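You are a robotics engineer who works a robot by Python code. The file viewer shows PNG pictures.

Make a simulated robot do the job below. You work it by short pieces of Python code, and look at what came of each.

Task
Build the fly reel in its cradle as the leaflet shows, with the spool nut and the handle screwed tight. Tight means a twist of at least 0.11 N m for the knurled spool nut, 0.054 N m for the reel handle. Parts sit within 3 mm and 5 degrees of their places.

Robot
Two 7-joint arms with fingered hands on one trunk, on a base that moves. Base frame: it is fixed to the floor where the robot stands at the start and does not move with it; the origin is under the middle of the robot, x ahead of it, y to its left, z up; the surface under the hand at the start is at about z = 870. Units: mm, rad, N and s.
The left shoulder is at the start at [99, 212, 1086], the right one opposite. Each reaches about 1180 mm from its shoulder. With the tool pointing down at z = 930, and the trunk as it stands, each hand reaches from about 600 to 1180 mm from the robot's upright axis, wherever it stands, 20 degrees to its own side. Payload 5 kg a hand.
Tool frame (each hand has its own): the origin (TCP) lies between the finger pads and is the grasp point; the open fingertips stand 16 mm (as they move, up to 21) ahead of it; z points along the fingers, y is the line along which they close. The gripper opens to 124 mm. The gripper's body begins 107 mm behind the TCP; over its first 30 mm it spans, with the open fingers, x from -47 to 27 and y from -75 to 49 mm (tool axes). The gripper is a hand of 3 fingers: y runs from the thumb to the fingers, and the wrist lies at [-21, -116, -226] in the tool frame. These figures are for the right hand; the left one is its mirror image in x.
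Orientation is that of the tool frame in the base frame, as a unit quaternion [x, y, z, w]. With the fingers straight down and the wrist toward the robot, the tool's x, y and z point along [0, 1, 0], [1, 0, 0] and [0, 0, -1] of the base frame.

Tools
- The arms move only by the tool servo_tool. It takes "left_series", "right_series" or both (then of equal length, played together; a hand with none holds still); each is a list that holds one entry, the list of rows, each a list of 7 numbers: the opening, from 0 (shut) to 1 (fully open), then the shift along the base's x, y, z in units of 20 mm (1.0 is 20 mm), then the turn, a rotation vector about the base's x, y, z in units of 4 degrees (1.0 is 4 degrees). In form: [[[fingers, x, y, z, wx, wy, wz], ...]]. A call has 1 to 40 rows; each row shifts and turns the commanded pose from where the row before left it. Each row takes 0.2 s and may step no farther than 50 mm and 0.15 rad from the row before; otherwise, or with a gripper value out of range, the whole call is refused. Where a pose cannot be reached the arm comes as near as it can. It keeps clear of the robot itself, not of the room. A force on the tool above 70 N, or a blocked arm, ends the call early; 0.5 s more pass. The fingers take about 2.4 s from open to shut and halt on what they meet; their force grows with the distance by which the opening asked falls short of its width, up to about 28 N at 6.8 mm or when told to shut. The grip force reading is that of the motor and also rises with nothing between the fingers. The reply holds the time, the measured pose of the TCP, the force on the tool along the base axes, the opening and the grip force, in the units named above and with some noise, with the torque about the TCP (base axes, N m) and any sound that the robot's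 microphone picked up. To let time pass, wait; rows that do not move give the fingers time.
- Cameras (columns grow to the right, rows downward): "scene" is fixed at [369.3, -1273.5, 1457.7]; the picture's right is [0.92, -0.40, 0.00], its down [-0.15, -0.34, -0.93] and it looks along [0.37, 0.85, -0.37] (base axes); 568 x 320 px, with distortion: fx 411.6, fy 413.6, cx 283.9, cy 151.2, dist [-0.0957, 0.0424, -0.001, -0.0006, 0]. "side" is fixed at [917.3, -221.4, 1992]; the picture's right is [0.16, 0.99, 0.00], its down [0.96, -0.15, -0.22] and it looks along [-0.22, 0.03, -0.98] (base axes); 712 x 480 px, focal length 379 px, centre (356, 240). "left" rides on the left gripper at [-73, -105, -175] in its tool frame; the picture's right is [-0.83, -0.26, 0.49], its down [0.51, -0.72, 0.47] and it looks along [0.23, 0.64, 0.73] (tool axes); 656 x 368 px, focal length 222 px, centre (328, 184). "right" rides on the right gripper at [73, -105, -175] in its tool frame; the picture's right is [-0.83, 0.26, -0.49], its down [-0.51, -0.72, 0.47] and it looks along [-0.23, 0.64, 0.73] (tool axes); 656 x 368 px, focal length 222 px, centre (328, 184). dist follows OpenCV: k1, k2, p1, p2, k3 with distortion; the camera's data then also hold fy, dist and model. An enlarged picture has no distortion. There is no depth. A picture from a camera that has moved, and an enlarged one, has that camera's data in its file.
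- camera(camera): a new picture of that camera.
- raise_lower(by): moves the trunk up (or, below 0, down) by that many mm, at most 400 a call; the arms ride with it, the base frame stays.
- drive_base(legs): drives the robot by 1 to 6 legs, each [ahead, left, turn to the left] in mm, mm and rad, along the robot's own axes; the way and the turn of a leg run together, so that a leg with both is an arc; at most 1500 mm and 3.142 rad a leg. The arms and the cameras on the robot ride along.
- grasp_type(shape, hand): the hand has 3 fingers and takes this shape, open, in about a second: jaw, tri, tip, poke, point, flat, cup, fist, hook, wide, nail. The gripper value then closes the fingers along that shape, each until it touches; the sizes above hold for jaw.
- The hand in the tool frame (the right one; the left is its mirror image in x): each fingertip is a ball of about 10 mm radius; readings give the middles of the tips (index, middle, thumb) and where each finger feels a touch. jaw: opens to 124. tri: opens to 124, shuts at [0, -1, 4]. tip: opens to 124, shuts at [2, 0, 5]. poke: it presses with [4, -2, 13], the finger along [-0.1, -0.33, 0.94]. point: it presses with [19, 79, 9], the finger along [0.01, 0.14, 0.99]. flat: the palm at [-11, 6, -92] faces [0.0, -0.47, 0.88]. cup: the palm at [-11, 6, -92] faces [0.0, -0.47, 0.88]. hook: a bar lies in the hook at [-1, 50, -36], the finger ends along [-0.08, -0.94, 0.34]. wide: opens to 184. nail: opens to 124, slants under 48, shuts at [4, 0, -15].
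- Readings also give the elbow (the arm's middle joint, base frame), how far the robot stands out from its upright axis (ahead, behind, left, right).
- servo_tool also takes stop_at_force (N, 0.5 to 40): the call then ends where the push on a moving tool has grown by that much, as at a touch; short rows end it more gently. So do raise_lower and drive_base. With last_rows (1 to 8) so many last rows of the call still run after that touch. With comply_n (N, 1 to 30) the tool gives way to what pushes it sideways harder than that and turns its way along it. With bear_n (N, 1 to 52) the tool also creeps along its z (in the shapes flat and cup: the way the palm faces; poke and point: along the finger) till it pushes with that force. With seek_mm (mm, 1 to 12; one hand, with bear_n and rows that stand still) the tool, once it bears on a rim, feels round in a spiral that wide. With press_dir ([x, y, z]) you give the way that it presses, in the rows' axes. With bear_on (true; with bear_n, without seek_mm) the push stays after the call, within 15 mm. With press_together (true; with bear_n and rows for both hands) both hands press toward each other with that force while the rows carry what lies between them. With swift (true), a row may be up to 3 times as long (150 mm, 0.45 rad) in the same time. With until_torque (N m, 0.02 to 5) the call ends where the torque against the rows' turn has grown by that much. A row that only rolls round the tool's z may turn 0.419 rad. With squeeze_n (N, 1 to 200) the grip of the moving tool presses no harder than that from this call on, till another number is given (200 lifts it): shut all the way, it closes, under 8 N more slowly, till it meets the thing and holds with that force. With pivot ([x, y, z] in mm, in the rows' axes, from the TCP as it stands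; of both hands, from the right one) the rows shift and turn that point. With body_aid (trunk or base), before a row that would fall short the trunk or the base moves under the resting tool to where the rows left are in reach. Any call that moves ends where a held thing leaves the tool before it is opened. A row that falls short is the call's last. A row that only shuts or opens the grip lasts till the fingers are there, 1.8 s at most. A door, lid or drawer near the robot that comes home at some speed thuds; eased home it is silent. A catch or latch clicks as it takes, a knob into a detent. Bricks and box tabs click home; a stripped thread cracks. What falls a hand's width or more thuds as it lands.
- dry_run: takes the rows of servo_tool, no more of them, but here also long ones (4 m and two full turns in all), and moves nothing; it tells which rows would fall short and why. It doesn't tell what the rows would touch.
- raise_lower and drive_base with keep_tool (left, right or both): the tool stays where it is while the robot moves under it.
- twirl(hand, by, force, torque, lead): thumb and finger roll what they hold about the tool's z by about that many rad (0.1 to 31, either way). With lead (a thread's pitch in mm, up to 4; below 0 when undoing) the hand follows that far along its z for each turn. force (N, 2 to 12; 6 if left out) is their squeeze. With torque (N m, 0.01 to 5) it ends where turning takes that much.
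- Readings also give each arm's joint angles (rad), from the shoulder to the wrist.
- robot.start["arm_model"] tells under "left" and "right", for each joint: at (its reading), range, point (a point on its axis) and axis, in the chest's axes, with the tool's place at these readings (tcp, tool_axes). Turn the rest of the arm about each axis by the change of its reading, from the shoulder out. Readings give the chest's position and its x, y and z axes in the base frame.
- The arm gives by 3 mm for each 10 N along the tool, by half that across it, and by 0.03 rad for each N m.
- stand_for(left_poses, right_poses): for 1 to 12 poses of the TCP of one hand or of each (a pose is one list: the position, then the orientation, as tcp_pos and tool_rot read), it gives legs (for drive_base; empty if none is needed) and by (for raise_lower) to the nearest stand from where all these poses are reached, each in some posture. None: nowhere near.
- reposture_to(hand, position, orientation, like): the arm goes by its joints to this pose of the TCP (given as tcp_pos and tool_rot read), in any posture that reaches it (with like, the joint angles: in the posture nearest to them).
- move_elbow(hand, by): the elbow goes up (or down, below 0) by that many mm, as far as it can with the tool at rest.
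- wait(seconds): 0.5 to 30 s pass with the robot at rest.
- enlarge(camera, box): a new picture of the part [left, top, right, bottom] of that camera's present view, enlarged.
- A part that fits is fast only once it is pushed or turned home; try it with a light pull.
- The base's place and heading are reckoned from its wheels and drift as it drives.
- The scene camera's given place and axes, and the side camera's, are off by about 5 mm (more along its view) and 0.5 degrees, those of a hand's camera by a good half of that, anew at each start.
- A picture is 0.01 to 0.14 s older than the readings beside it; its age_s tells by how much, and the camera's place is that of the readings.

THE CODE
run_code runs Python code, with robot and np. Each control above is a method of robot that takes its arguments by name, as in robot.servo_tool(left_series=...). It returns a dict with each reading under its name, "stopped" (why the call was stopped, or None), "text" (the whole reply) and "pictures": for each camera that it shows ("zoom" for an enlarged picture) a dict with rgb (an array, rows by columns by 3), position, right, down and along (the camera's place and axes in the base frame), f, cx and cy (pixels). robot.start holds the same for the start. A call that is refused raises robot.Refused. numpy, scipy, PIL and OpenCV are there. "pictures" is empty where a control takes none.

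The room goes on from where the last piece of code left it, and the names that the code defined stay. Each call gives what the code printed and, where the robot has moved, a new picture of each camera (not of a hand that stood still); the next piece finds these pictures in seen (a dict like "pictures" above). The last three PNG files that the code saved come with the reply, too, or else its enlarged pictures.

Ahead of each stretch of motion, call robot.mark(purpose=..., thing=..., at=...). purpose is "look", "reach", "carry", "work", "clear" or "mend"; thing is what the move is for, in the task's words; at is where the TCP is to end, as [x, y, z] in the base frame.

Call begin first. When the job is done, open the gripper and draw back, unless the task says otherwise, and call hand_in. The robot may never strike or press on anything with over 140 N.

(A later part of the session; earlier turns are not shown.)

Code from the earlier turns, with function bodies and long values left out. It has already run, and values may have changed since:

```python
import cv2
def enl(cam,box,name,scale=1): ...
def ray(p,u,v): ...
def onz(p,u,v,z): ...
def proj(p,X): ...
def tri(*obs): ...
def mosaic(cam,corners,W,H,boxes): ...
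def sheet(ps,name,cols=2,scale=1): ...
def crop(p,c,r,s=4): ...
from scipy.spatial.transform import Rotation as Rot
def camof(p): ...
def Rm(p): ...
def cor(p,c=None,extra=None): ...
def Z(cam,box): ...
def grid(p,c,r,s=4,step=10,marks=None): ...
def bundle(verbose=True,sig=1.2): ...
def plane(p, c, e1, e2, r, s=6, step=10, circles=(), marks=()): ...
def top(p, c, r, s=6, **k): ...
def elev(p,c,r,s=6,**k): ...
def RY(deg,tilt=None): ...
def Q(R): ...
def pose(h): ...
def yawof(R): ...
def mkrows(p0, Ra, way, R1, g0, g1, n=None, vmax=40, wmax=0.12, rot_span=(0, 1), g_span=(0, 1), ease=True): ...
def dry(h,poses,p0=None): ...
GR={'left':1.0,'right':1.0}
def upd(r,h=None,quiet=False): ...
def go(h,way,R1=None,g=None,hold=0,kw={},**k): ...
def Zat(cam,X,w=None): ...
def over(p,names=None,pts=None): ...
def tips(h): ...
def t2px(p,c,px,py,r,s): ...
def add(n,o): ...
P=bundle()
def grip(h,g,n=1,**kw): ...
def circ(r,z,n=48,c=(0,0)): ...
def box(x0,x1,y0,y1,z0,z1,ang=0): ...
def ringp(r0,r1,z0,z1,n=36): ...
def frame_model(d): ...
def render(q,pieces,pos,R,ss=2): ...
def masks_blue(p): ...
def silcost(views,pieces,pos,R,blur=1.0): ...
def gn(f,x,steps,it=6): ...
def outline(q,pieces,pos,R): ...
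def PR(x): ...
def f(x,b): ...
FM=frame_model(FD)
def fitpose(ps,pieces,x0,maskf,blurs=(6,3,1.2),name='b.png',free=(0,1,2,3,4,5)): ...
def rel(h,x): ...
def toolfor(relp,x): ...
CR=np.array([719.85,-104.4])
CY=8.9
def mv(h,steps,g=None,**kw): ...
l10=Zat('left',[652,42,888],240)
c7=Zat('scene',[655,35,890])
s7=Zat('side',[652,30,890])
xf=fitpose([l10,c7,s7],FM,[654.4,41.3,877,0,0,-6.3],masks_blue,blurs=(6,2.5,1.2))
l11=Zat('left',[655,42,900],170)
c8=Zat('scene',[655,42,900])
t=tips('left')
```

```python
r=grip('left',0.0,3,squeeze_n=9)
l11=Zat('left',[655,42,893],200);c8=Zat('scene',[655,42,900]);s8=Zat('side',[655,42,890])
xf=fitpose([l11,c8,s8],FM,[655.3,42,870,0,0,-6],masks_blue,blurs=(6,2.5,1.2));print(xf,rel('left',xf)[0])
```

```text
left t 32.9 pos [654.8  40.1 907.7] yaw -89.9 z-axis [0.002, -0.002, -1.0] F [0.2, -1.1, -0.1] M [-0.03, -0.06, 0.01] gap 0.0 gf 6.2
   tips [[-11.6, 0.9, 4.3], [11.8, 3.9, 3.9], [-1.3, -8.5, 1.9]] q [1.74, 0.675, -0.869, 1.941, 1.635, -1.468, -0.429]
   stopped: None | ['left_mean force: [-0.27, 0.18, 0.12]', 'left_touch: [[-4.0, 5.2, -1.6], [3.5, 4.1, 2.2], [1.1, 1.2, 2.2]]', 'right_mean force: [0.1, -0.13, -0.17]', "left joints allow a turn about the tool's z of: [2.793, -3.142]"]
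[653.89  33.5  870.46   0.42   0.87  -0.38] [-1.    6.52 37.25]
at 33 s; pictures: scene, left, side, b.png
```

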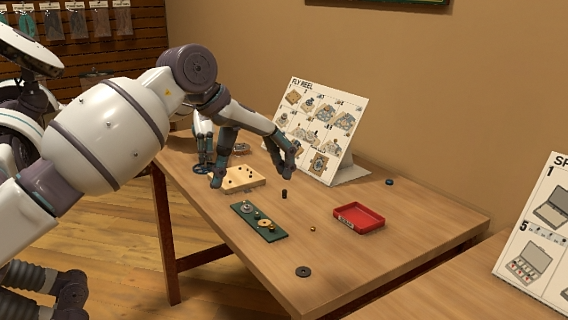

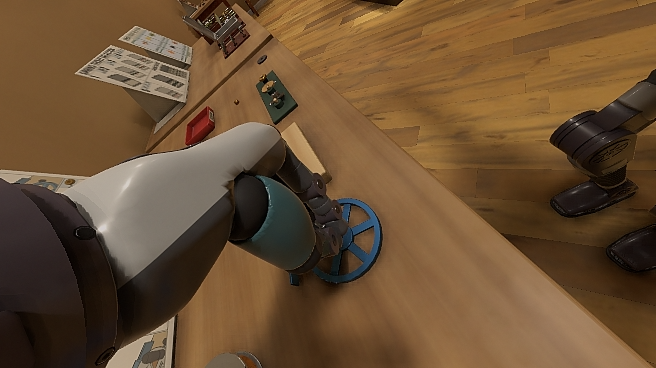

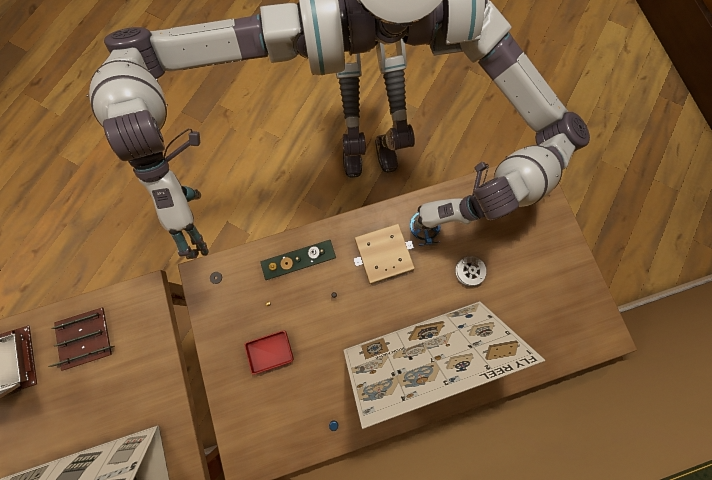

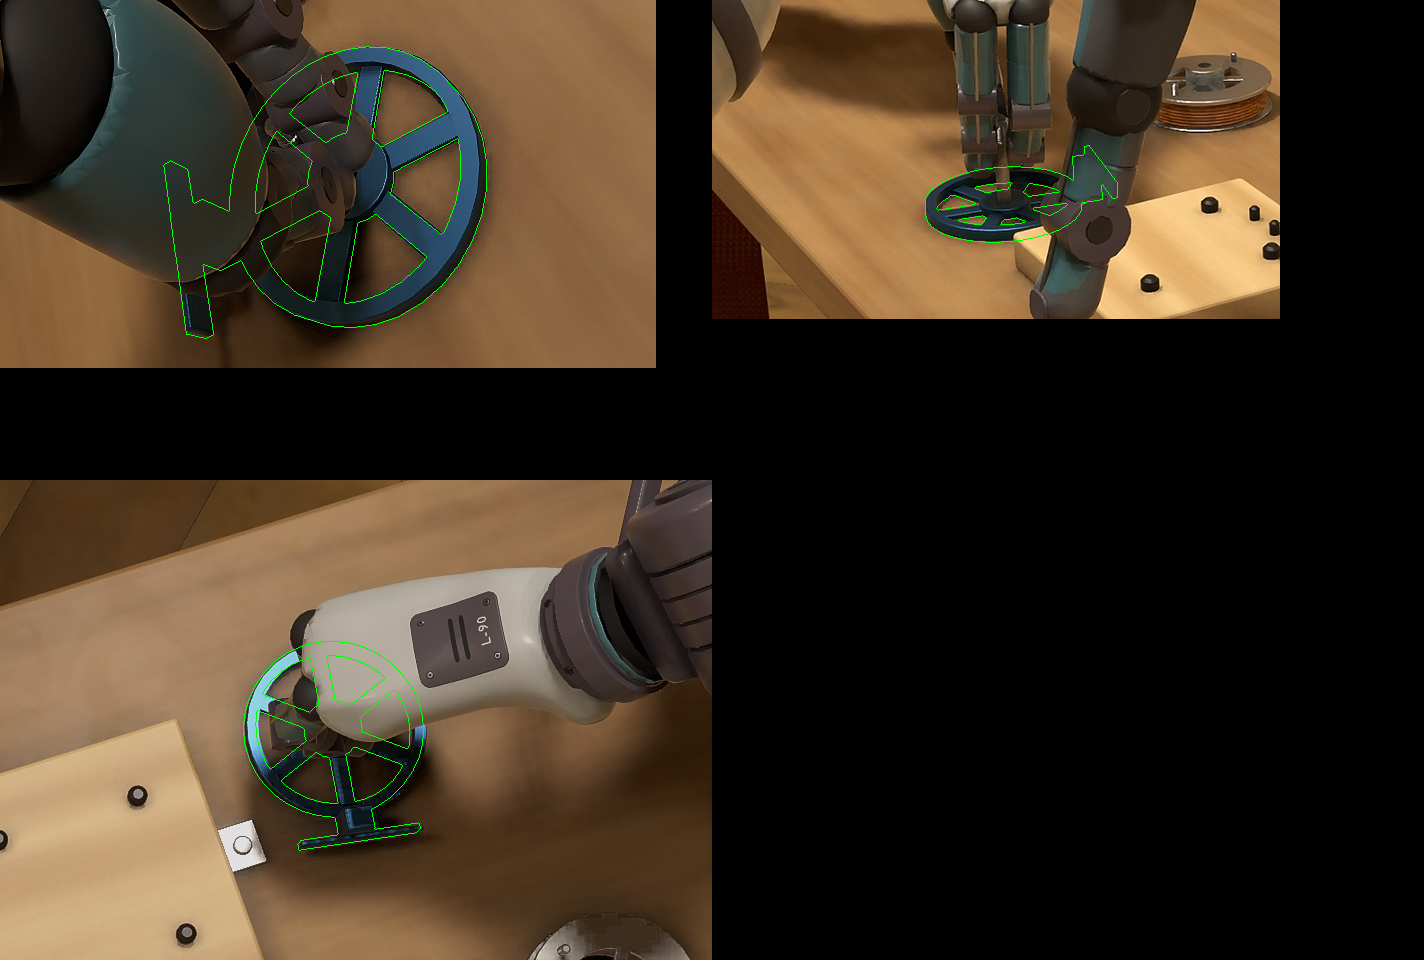

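```python
r=mv('left',[[0,0,2],[0,0,3],[0,0,3.5],[0,0,0],[0,0,0],[0,0,0],[0,0,0]])
l11=Zat('left',[655,36,900],200);c8=Zat('scene',[655,42,900]);s8=Zat('side',[655,42,890])
xf=fitpose([l11,c8,s8],FM,xf+[0,0,7,0,0,0],masks_blue,blurs=(6,2.5,1.2));print(xf,rel('left',xf)[0])
```

```text
left t 34.4 pos [654.5  40.6 915.3] yaw -89.9 z-axis [0.002, -0.002, -1.0] F [0.5, 0.2, -0.2] M [-0.01, 0.01, 0.01] gap 0.0 gf 6.2
   tips [[-11.6, 0.9, 4.3], [11.8, 3.9, 3.9], [-1.3, -8.5, 1.9]] q [1.751, 0.674, -0.864, 1.937, 1.644, -1.478, -0.422]
   stopped: None | ['left_mean force: [-0.09, 0.28, -0.9]', 'left_touch: [[-4.0, 5.6, 1.8], [3.7, 5.3, 0.9], [1.5, 0.8, 1.5]]', 'right_mean force: [-0.41, -0.35, -0.18]', "left joints allow a turn about the tool's z of: [2.793, -3.142]"]
[651.4   33.65 880.15  -0.16   7.02  -1.94] [-3.19  6.87 35.15]
at 34 s; pictures: scene, left, side, b.png
```

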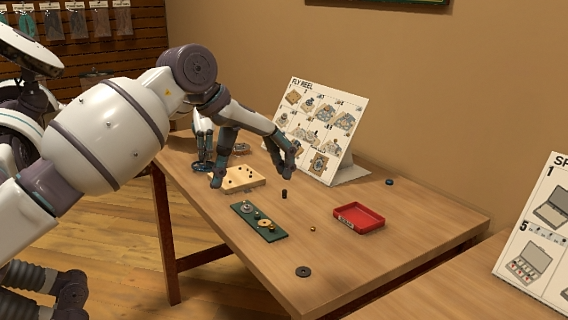

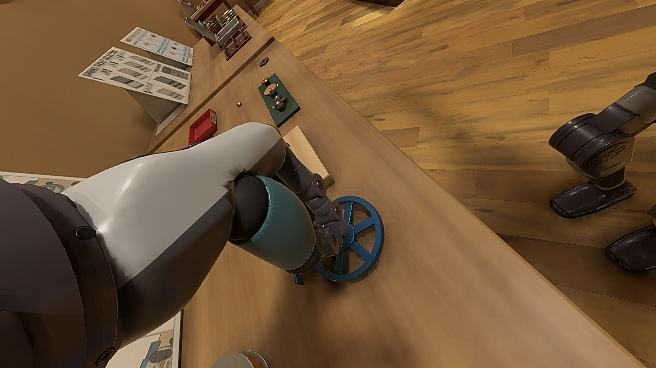

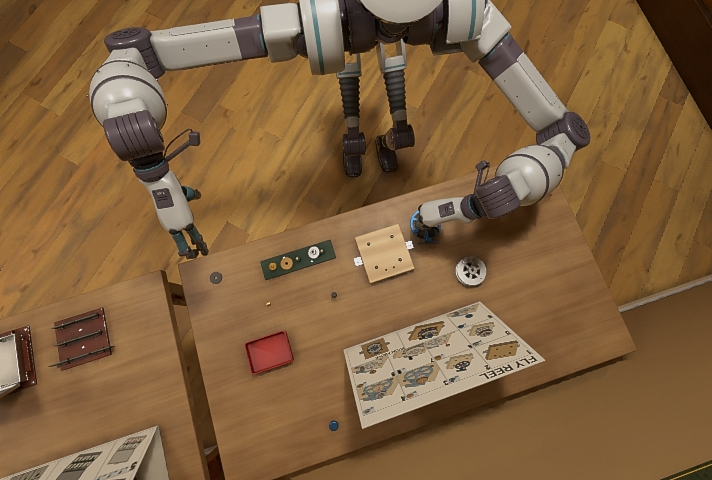

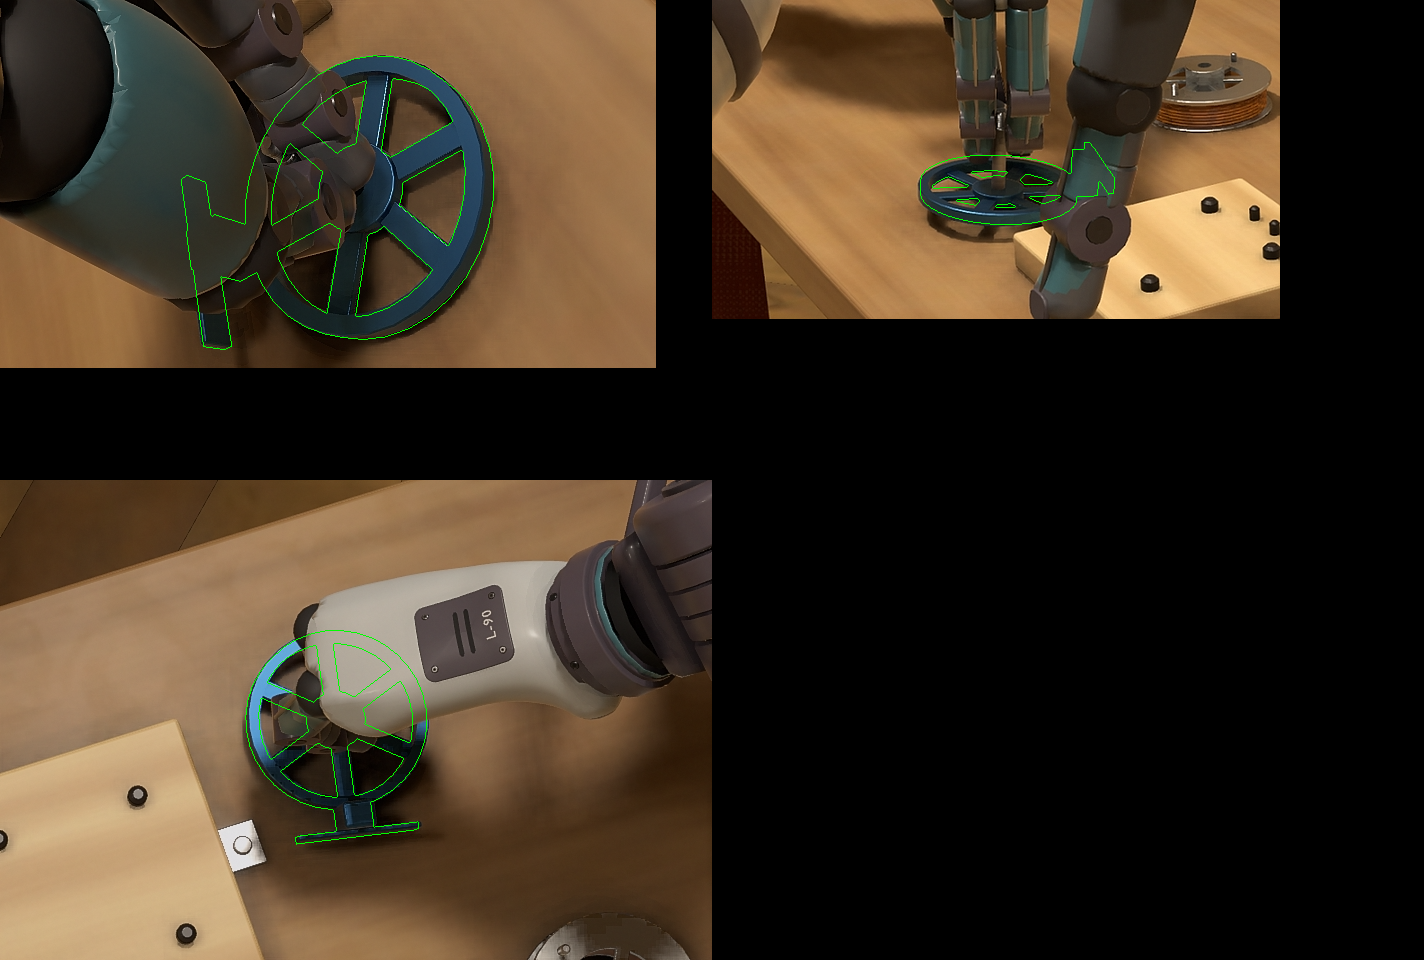

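```python
robot.mark(purpose='carry',thing='reel frame',at=[720,-98,927])
FR_=rel('left',xf)
pg,Rg=toolfor(FR_,[655,30,911,0,0,3]);print(pg,yawof(Rg),Rg[:,2])
r=go('left',[pg],Rg,vmax=7,wmax=0.03,hold=2)
def predict(h,relp):
    p,R=pose(h);po=p+R@relp[0];Ro=R@relp[1];z=Ro[:,2]
    tl=Rot.from_rotvec(np.cross([0,0,1],z));yw=np.degrees(Rot.from_matrix(tl.as_matrix().T@Ro).as_rotvec()[2])
    return np.r_[po,np.degrees(tl.as_rotvec()[:2]),yw]
x0=predict('left',FR_)
l11=Zat('left',x0[:3]+[0,0,15],200);c8=Zat('scene',x0[:3]);s8=Zat('side',x0[:3])
xf=fitpose([l11,c8,s8],FM,x0,masks_blue,blurs=(6,2.5,1.2));print(x0,xf,rel('left',xf)[0])
```

```text
[653.2   36.72 946.28] -84.95300636718568 [ 0.12  0.01 -0.99]
left t 36.4 pos [652.9  36.5 945.7] yaw -85.1 z-axis [0.123, 0.013, -0.992] F [0.4, -0.2, -1.0] M [0.01, 0.01, 0.01] gap 0.0 gf 9.5
   tips [[-11.6, 1.2, 4.0], [13.5, 3.6, 3.2], [-0.1, -5.5, 1.4]] q [1.787, 0.688, -0.852, 2.026, 1.538, -1.45, -0.316]
   stopped: None | ['left_mean force: [0.34, -0.04, -0.49]', 'right_mean force: [-0.07, -0.07, -0.26]', "left joints allow a turn about the tool's z of: [2.967, -2.967]"]
[654.68  29.85 910.41   0.11   0.02   2.9 ] [649.62  21.98 908.32  -8.68   6.69  15.52] [-9.12 14.28 36.49]
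at 36 s; pictures: scene, left, side, b.png
```

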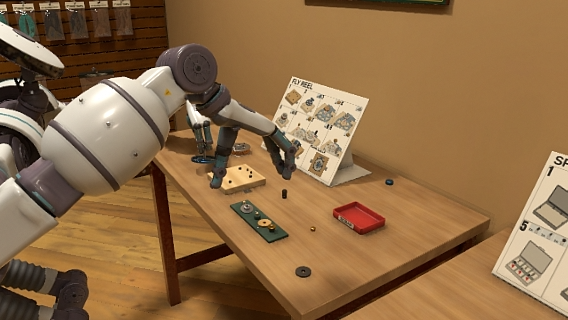

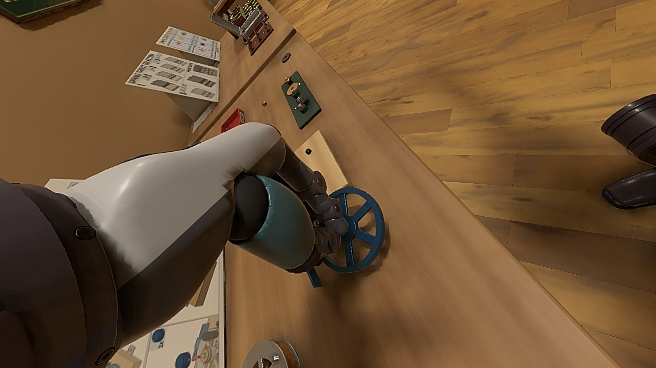

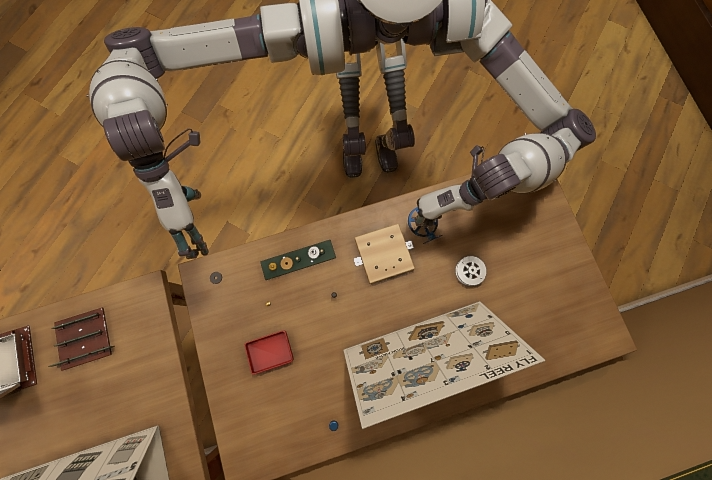

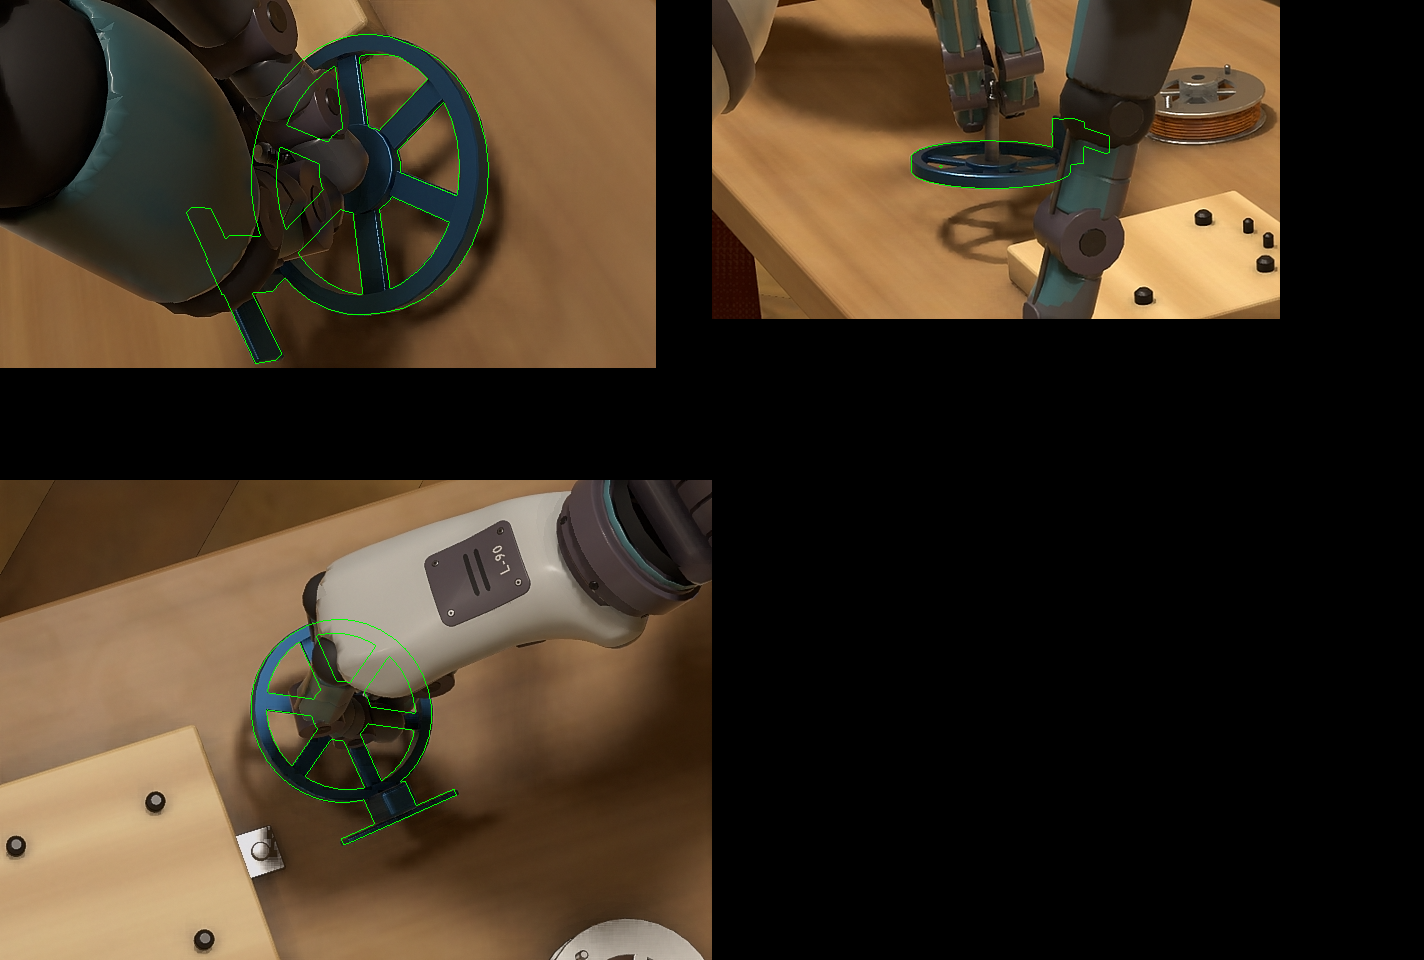

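```python
r=upd(robot.wait(seconds=0.5),'left')
l12=Zat('left',x0[:3]+[0,0,15],200);c9=Zat('scene',x0[:3]);s9=Zat('side',x0[:3])
xf2=fitpose([l12,c9,s9],FM,xf,masks_blue,blurs=(2.5,1.2),name=None);print(xf,xf2,rel('left',xf2)[0])
l13=Zat('left',pose('left')[0])
sheet([l13,cv2.resize(c9['rgb'][20:200,180:420],None,fx=3,fy=3,interpolation=cv2.INTER_CUBIC)],'a.png')
```

```text
left t 36.9 pos [652.9  36.4 945.6] yaw -85.1 z-axis [0.121, 0.011, -0.993] F [0.5, 1.1, -0.8] M [0.02, 0.04, -0.01] gap 0.0 gf 8.5
   tips [[-11.6, 1.2, 4.0], [13.5, 3.6, 3.2], [-0.1, -5.5, 1.4]] q [1.787, 0.688, -0.852, 2.026, 1.538, -1.45, -0.316]
   stopped: None | ['left_mean force: [-0.11, 0.13, -0.85]', 'right_mean force: [-0.06, 0.32, -0.39]']
[649.62  21.98 908.32  -8.68   6.69  15.52] [649.6   21.59 908.15  -8.9    6.72  15.43] [-9.09 14.5  36.6 ]
at 37 s; pictures: scene, side, a.png
```

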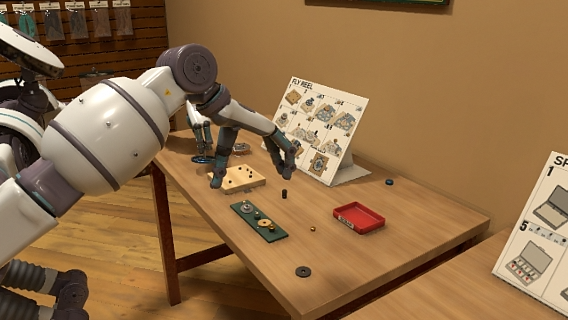

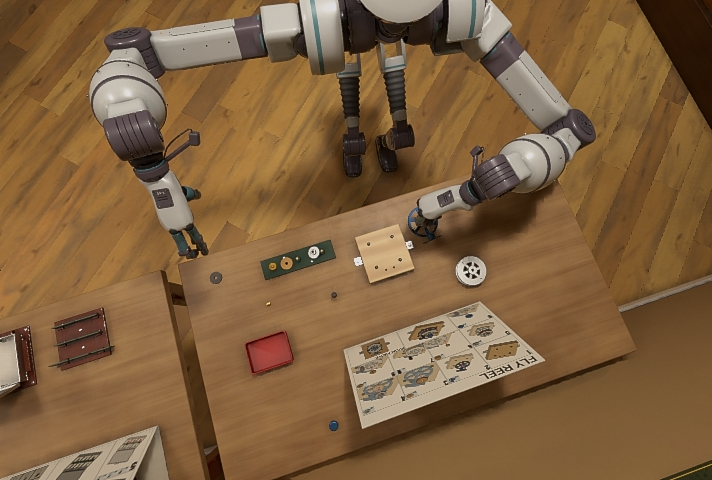

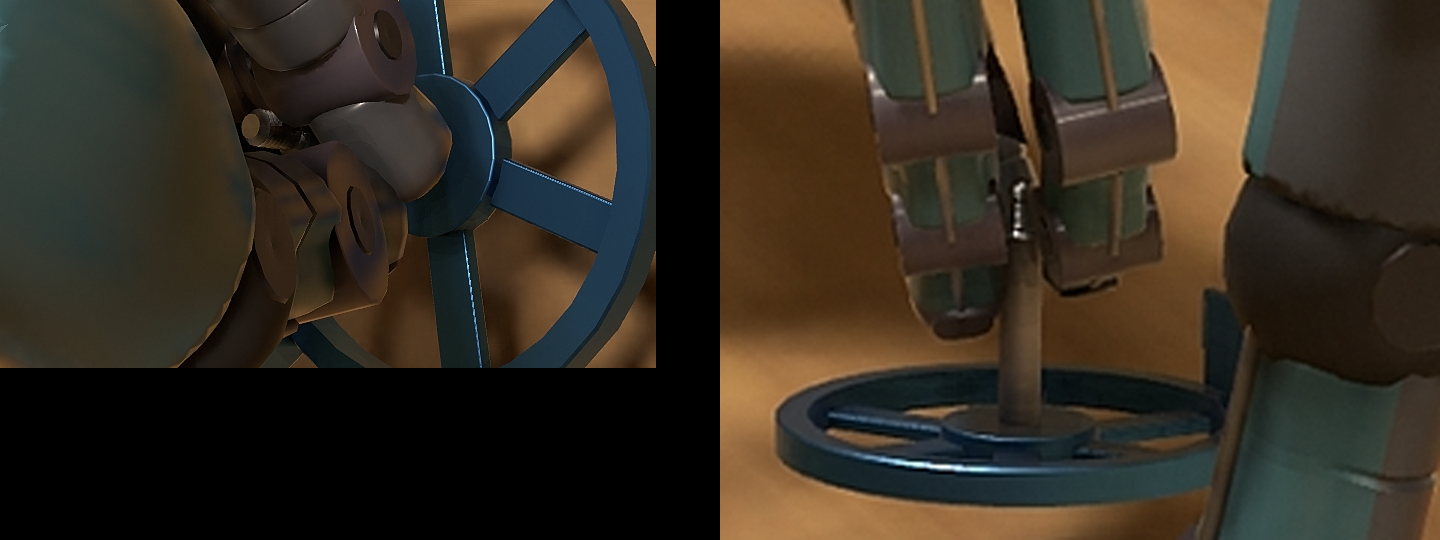

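```python
xf=xf2;FR_=rel('left',xf)
po,Ro=PR(xf);p,R=pose('left')
gp=po+Ro[:,2]*38;gl=R.T@(gp-p);print('grip point',gp,gl)
Rg=Rot.from_euler('z',CY-xf[5],degrees=True).as_matrix()@R
pg=np.r_[CR+[1.2,1.6],gp[2]+5]-Rg@gl;print(pg)
r=go('left',[p+[0,0,8],pg+[0,0,3],pg],Rg,vmax=15,wmax=0.03,hold=1)
def lookframe(x0,name='b.png',right=True):
    global lF,cF,sF_,rF_
    lF=Zat('left',x0[:3]+[0,0,8],230);cF=Zat('scene',x0[:3]);sF_=Zat('side',x0[:3]);rF_=Zat('right',x0[:3],150)
    x=fitpose([lF,cF,sF_,rF_],FM,x0,masks_blue,blurs=(6,2.5,1.2),name=name);return x
x0=predict('left',FR_);xf=lookframe(x0);print(x0,xf,rel('left',xf)[0])
```

```text
grip point [654.03  27.45 945.44] [0.34 9.01 0.2 ]
[720.94 -93.78 950.6 ]
left t 40.1 pos [720.2 -93.1 951.7] yaw -91.5 z-axis [0.124, 0.0, -0.992] F [0.1, -0.1, -1.0] M [0.0, 0.04, -0.02] gap 0.0 gf 9.3
   tips [[-11.6, 1.2, 4.0], [13.5, 3.6, 3.2], [-0.1, -5.5, 1.4]] q [1.892, 0.393, -0.955, 1.724, 1.487, -1.452, -0.428]
   stopped: None | ["left joints allow a turn about the tool's z of: [2.618, -3.665]"]
[ 715.34 -107.35  914.2    -7.89    7.52    9.01] [ 714.61 -108.32  914.01  -10.07    7.83    9.33] [-9.81 15.49 36.7 ]
at 40 s; pictures: scene, left, side, b.png
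```

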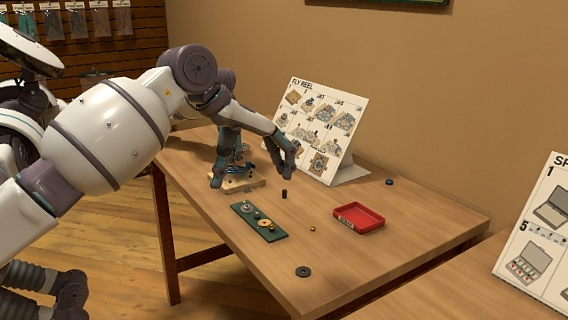

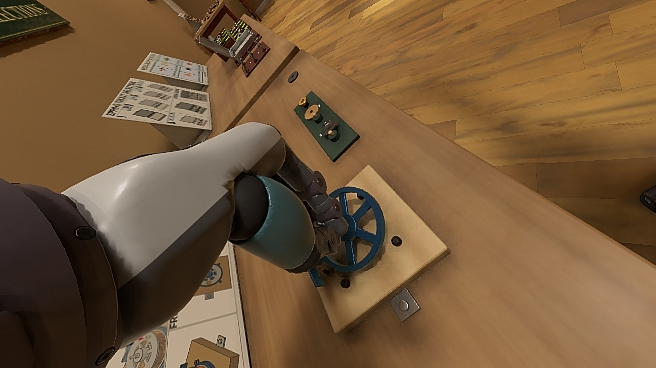

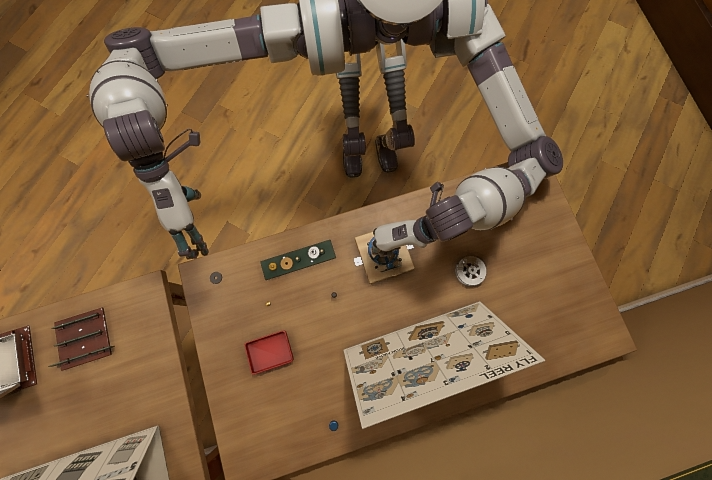

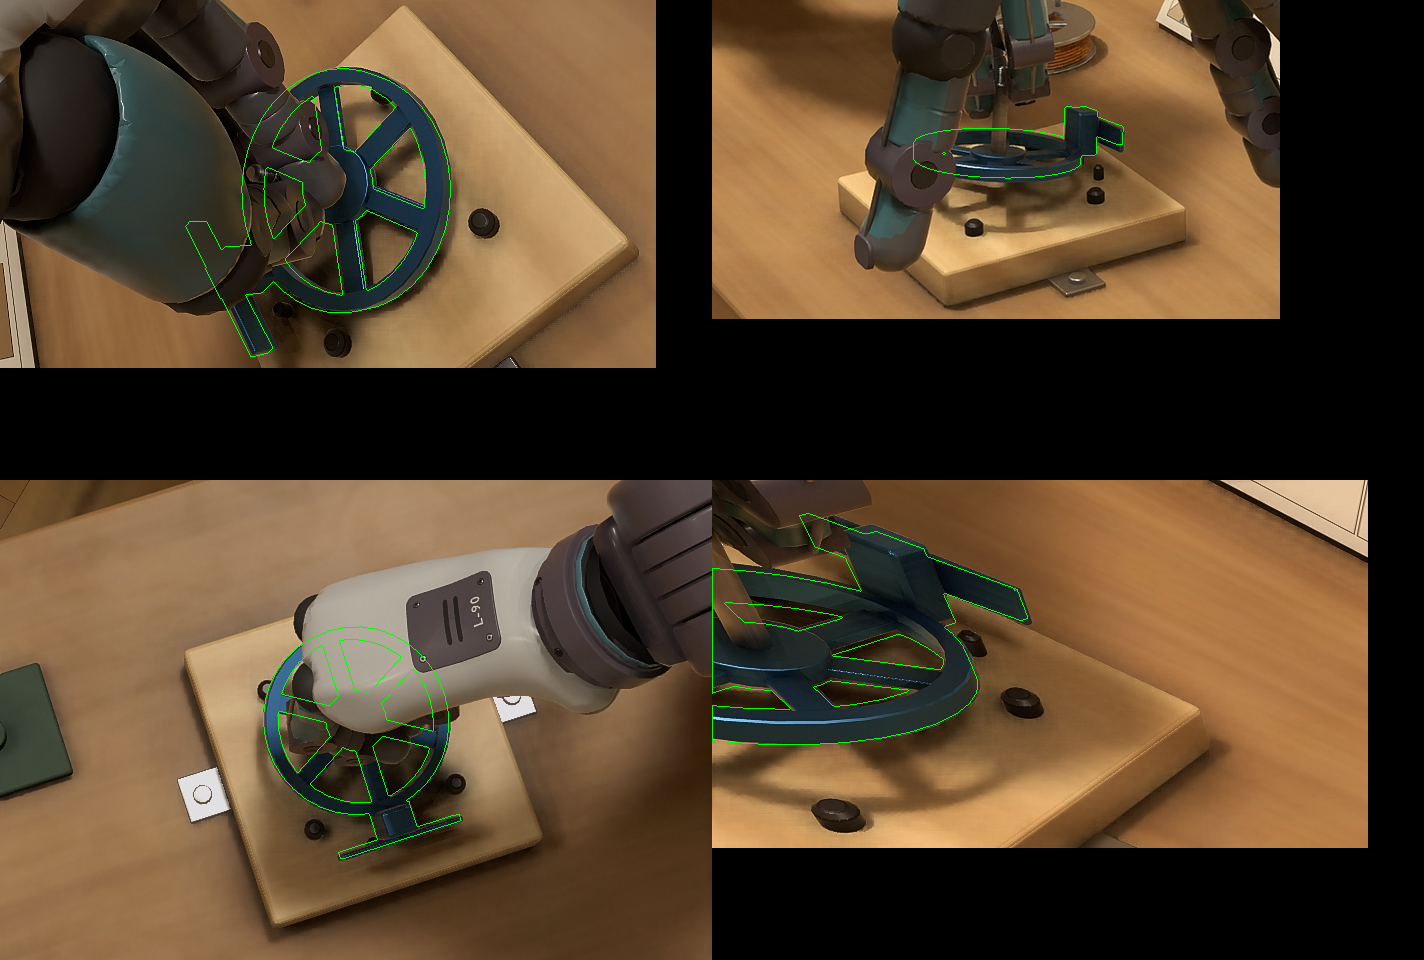

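```python
FR_=rel('left',xf)
pg,Rg=toolfor(FR_,[CR[0]-1.2,CR[1]-0.3,909.5,0,3.5,CY]);print(pg,yawof(Rg),Rg[:,2])
r=go('left',[pg],Rg,vmax=3,wmax=0.035,hold=1)
x0=predict('left',FR_);xf=lookframe(x0);print(x0,xf,rel('left',xf)[0])
```

```text
[721.41 -96.36 949.58] -91.83401829936928 [ 0.2   0.17 -0.96]
left t 42.0 pos [721.7 -95.4 949. ] yaw -92.0 z-axis [0.195, 0.169, -0.966] F [0.1, 0.3, 0.4] M [0.01, 0.0, -0.03] gap 0.0 gf 8.9
   tips [[-11.6, 1.2, 4.0], [13.5, 3.6, 3.2], [-0.1, -5.5, 1.4]] q [1.969, 0.351, -1.04, 1.717, 1.407, -1.545, -0.419]
   stopped: None | ["left joints allow a turn about the tool's z of: [2.618, -3.491]"]
[ 718.7  -103.74  908.94    0.      3.81    8.77] [ 722.18 -114.38  899.08   -7.01   -3.32   11.15] [-7.5 27.6 45.1]
at 42 s; pictures: scene, left, side, b.png
```

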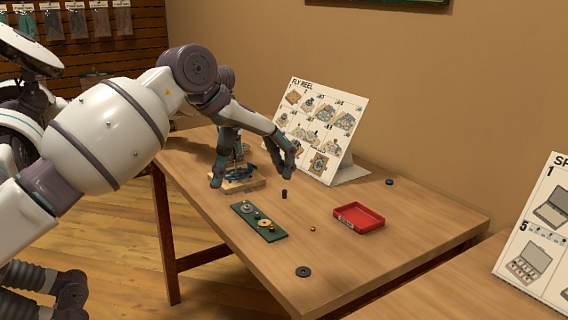

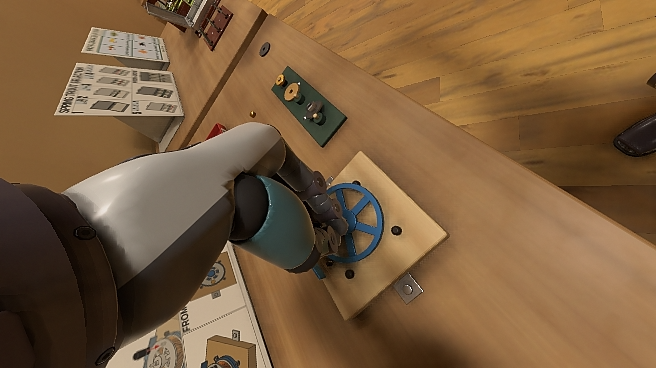

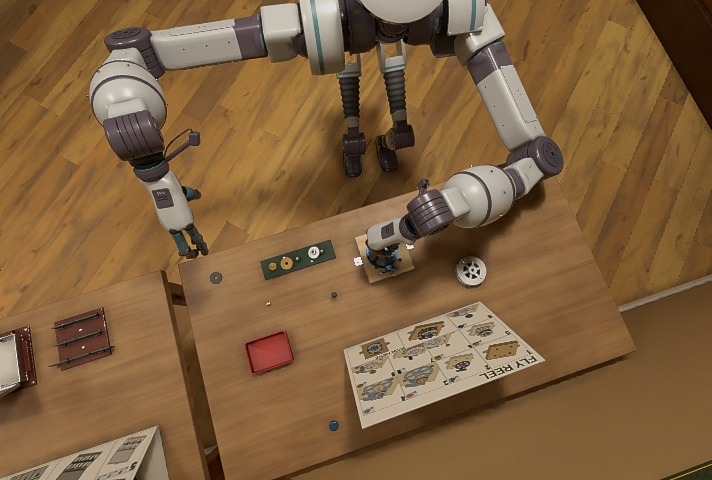

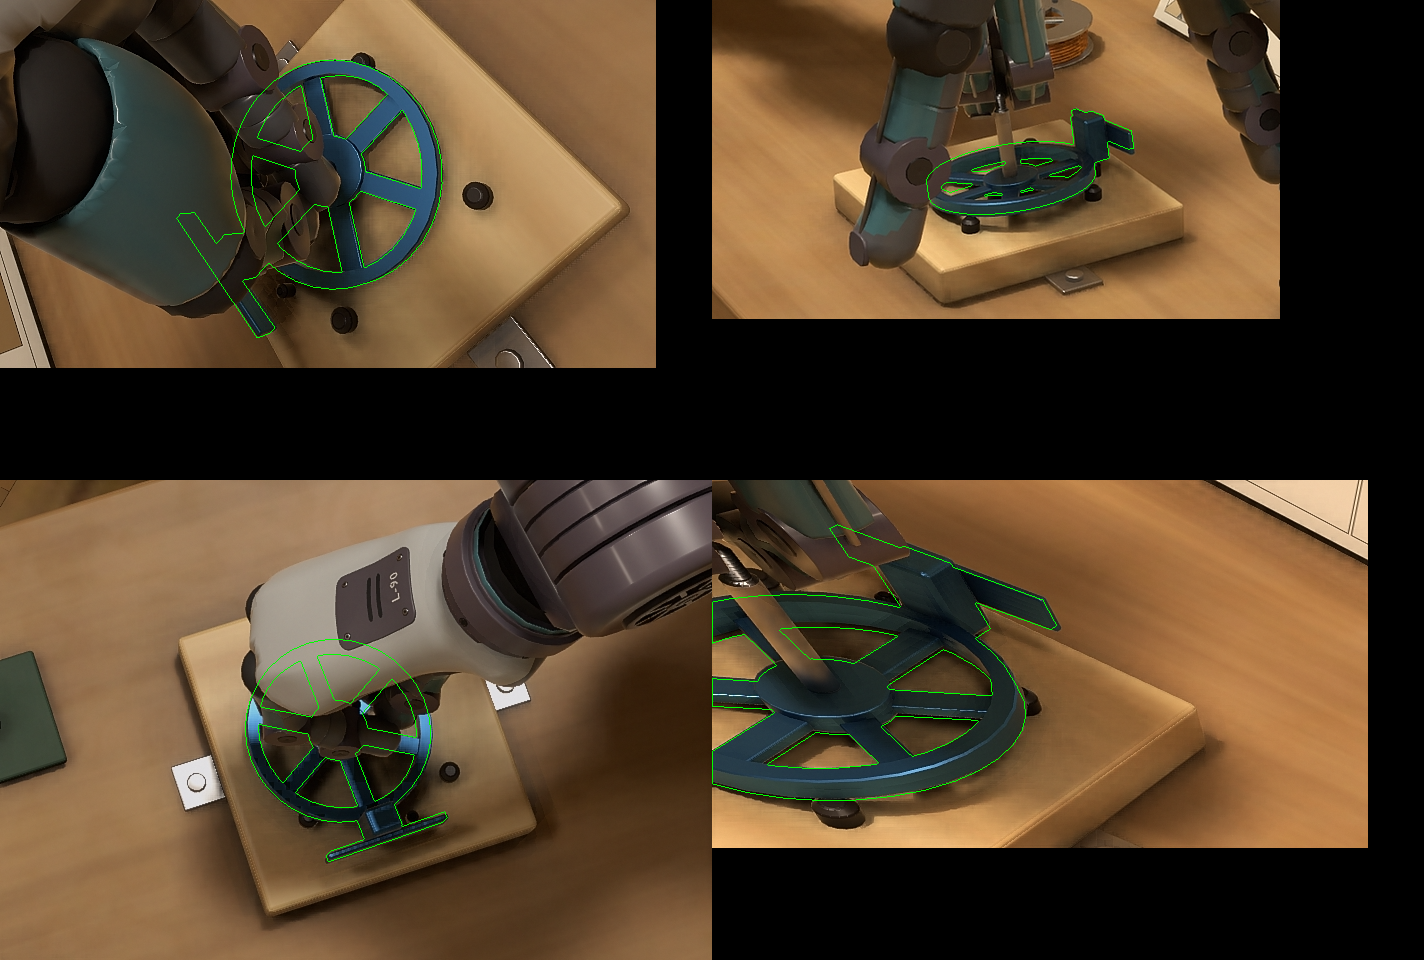

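```python
xf=lookframe(xf);print(xf,rel('left',xf)[0])
po,Ro=PR(xf);print('spindle top',po+Ro[:,2]*53.4,'tips',tips('left'))
for k in ['pinFL','pinFR','pinNR','pinNL','sL','sR']: print(k,Ro.T@(P[k]-po))
```

```text
[ 722.24 -114.39  899.13   -7.     -3.41   11.03] [-7.43 27.6  45.07]
spindle top [ 719.08 -107.89  952.03] tips [array([711.07, -95.11, 942.77]), array([735.43, -99.32, 947.77]), array([722.07, -89.75, 948.62])]
pinFL [37.64 45.32  3.25]
pinFR [ 34.5  -27.05  -6.01]
pinNR [-38.45 -24.62  -3.  ]
pinNL [-35.5   47.61   6.72]
sL [51.76 20.06  0.87]
sR [50.88 -2.96 -2.26]
at 42 s; pictures: b.png
```

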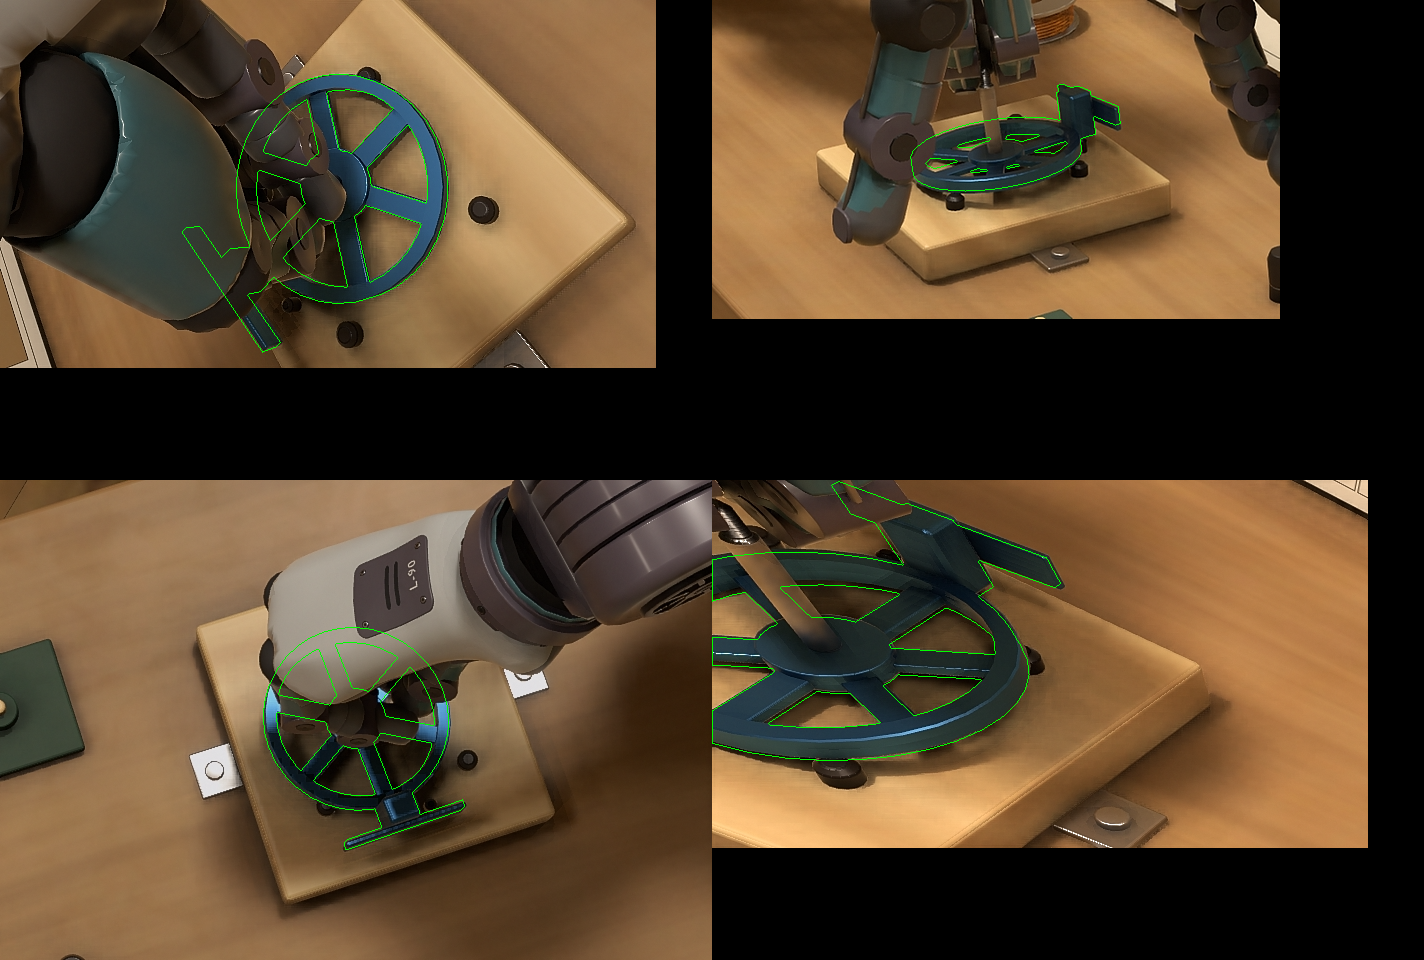

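```python
robot.mark(purpose='mend',thing='reel frame',at=[721,-111,908])
U=np.array([np.cos(np.radians(CY)),np.sin(np.radians(CY))]);Vv=np.array([-U[1],U[0]])
p,R=pose('left')
tg=np.r_[CR+0.8*U-7*Vv,948]
r=go('left',[p+[-2,2,30],tg+[0,0,30],tg],RY(CY-90),g=0.85,n=14,g_span=(0.25,0.9),rot_span=(0.2,0.9))
xf=lookframe(xf);print(xf,tips('left'))
```

```text
left t 45.4 pos [ 721.9 -112.4  948.3] yaw -81.2 z-axis [0.008, 0.003, -1.0] F [-0.2, 0.8, 0.5] M [-0.01, 0.01, 0.02] gap 74.2 gf 0.1
   tips [[-13.2, 49.1, 5.3], [12.1, 49.2, 4.7], [0.4, -49.0, 4.2]] q [1.894, 0.361, -0.967, 1.693, 1.449, -1.445, -0.213]
   stopped: None | ["left joints allow a turn about the tool's z of: [2.618, -3.665]"]
[ 722.03 -114.69  899.45   -6.78   -2.93   11.24] [array([ 716.44, -162.93,  942.83]), array([ 741.45, -159.15,  943.63]), array([714.8 , -63.91, 944.17])]
at 46 s; pictures: scene, left, side, b.png
```

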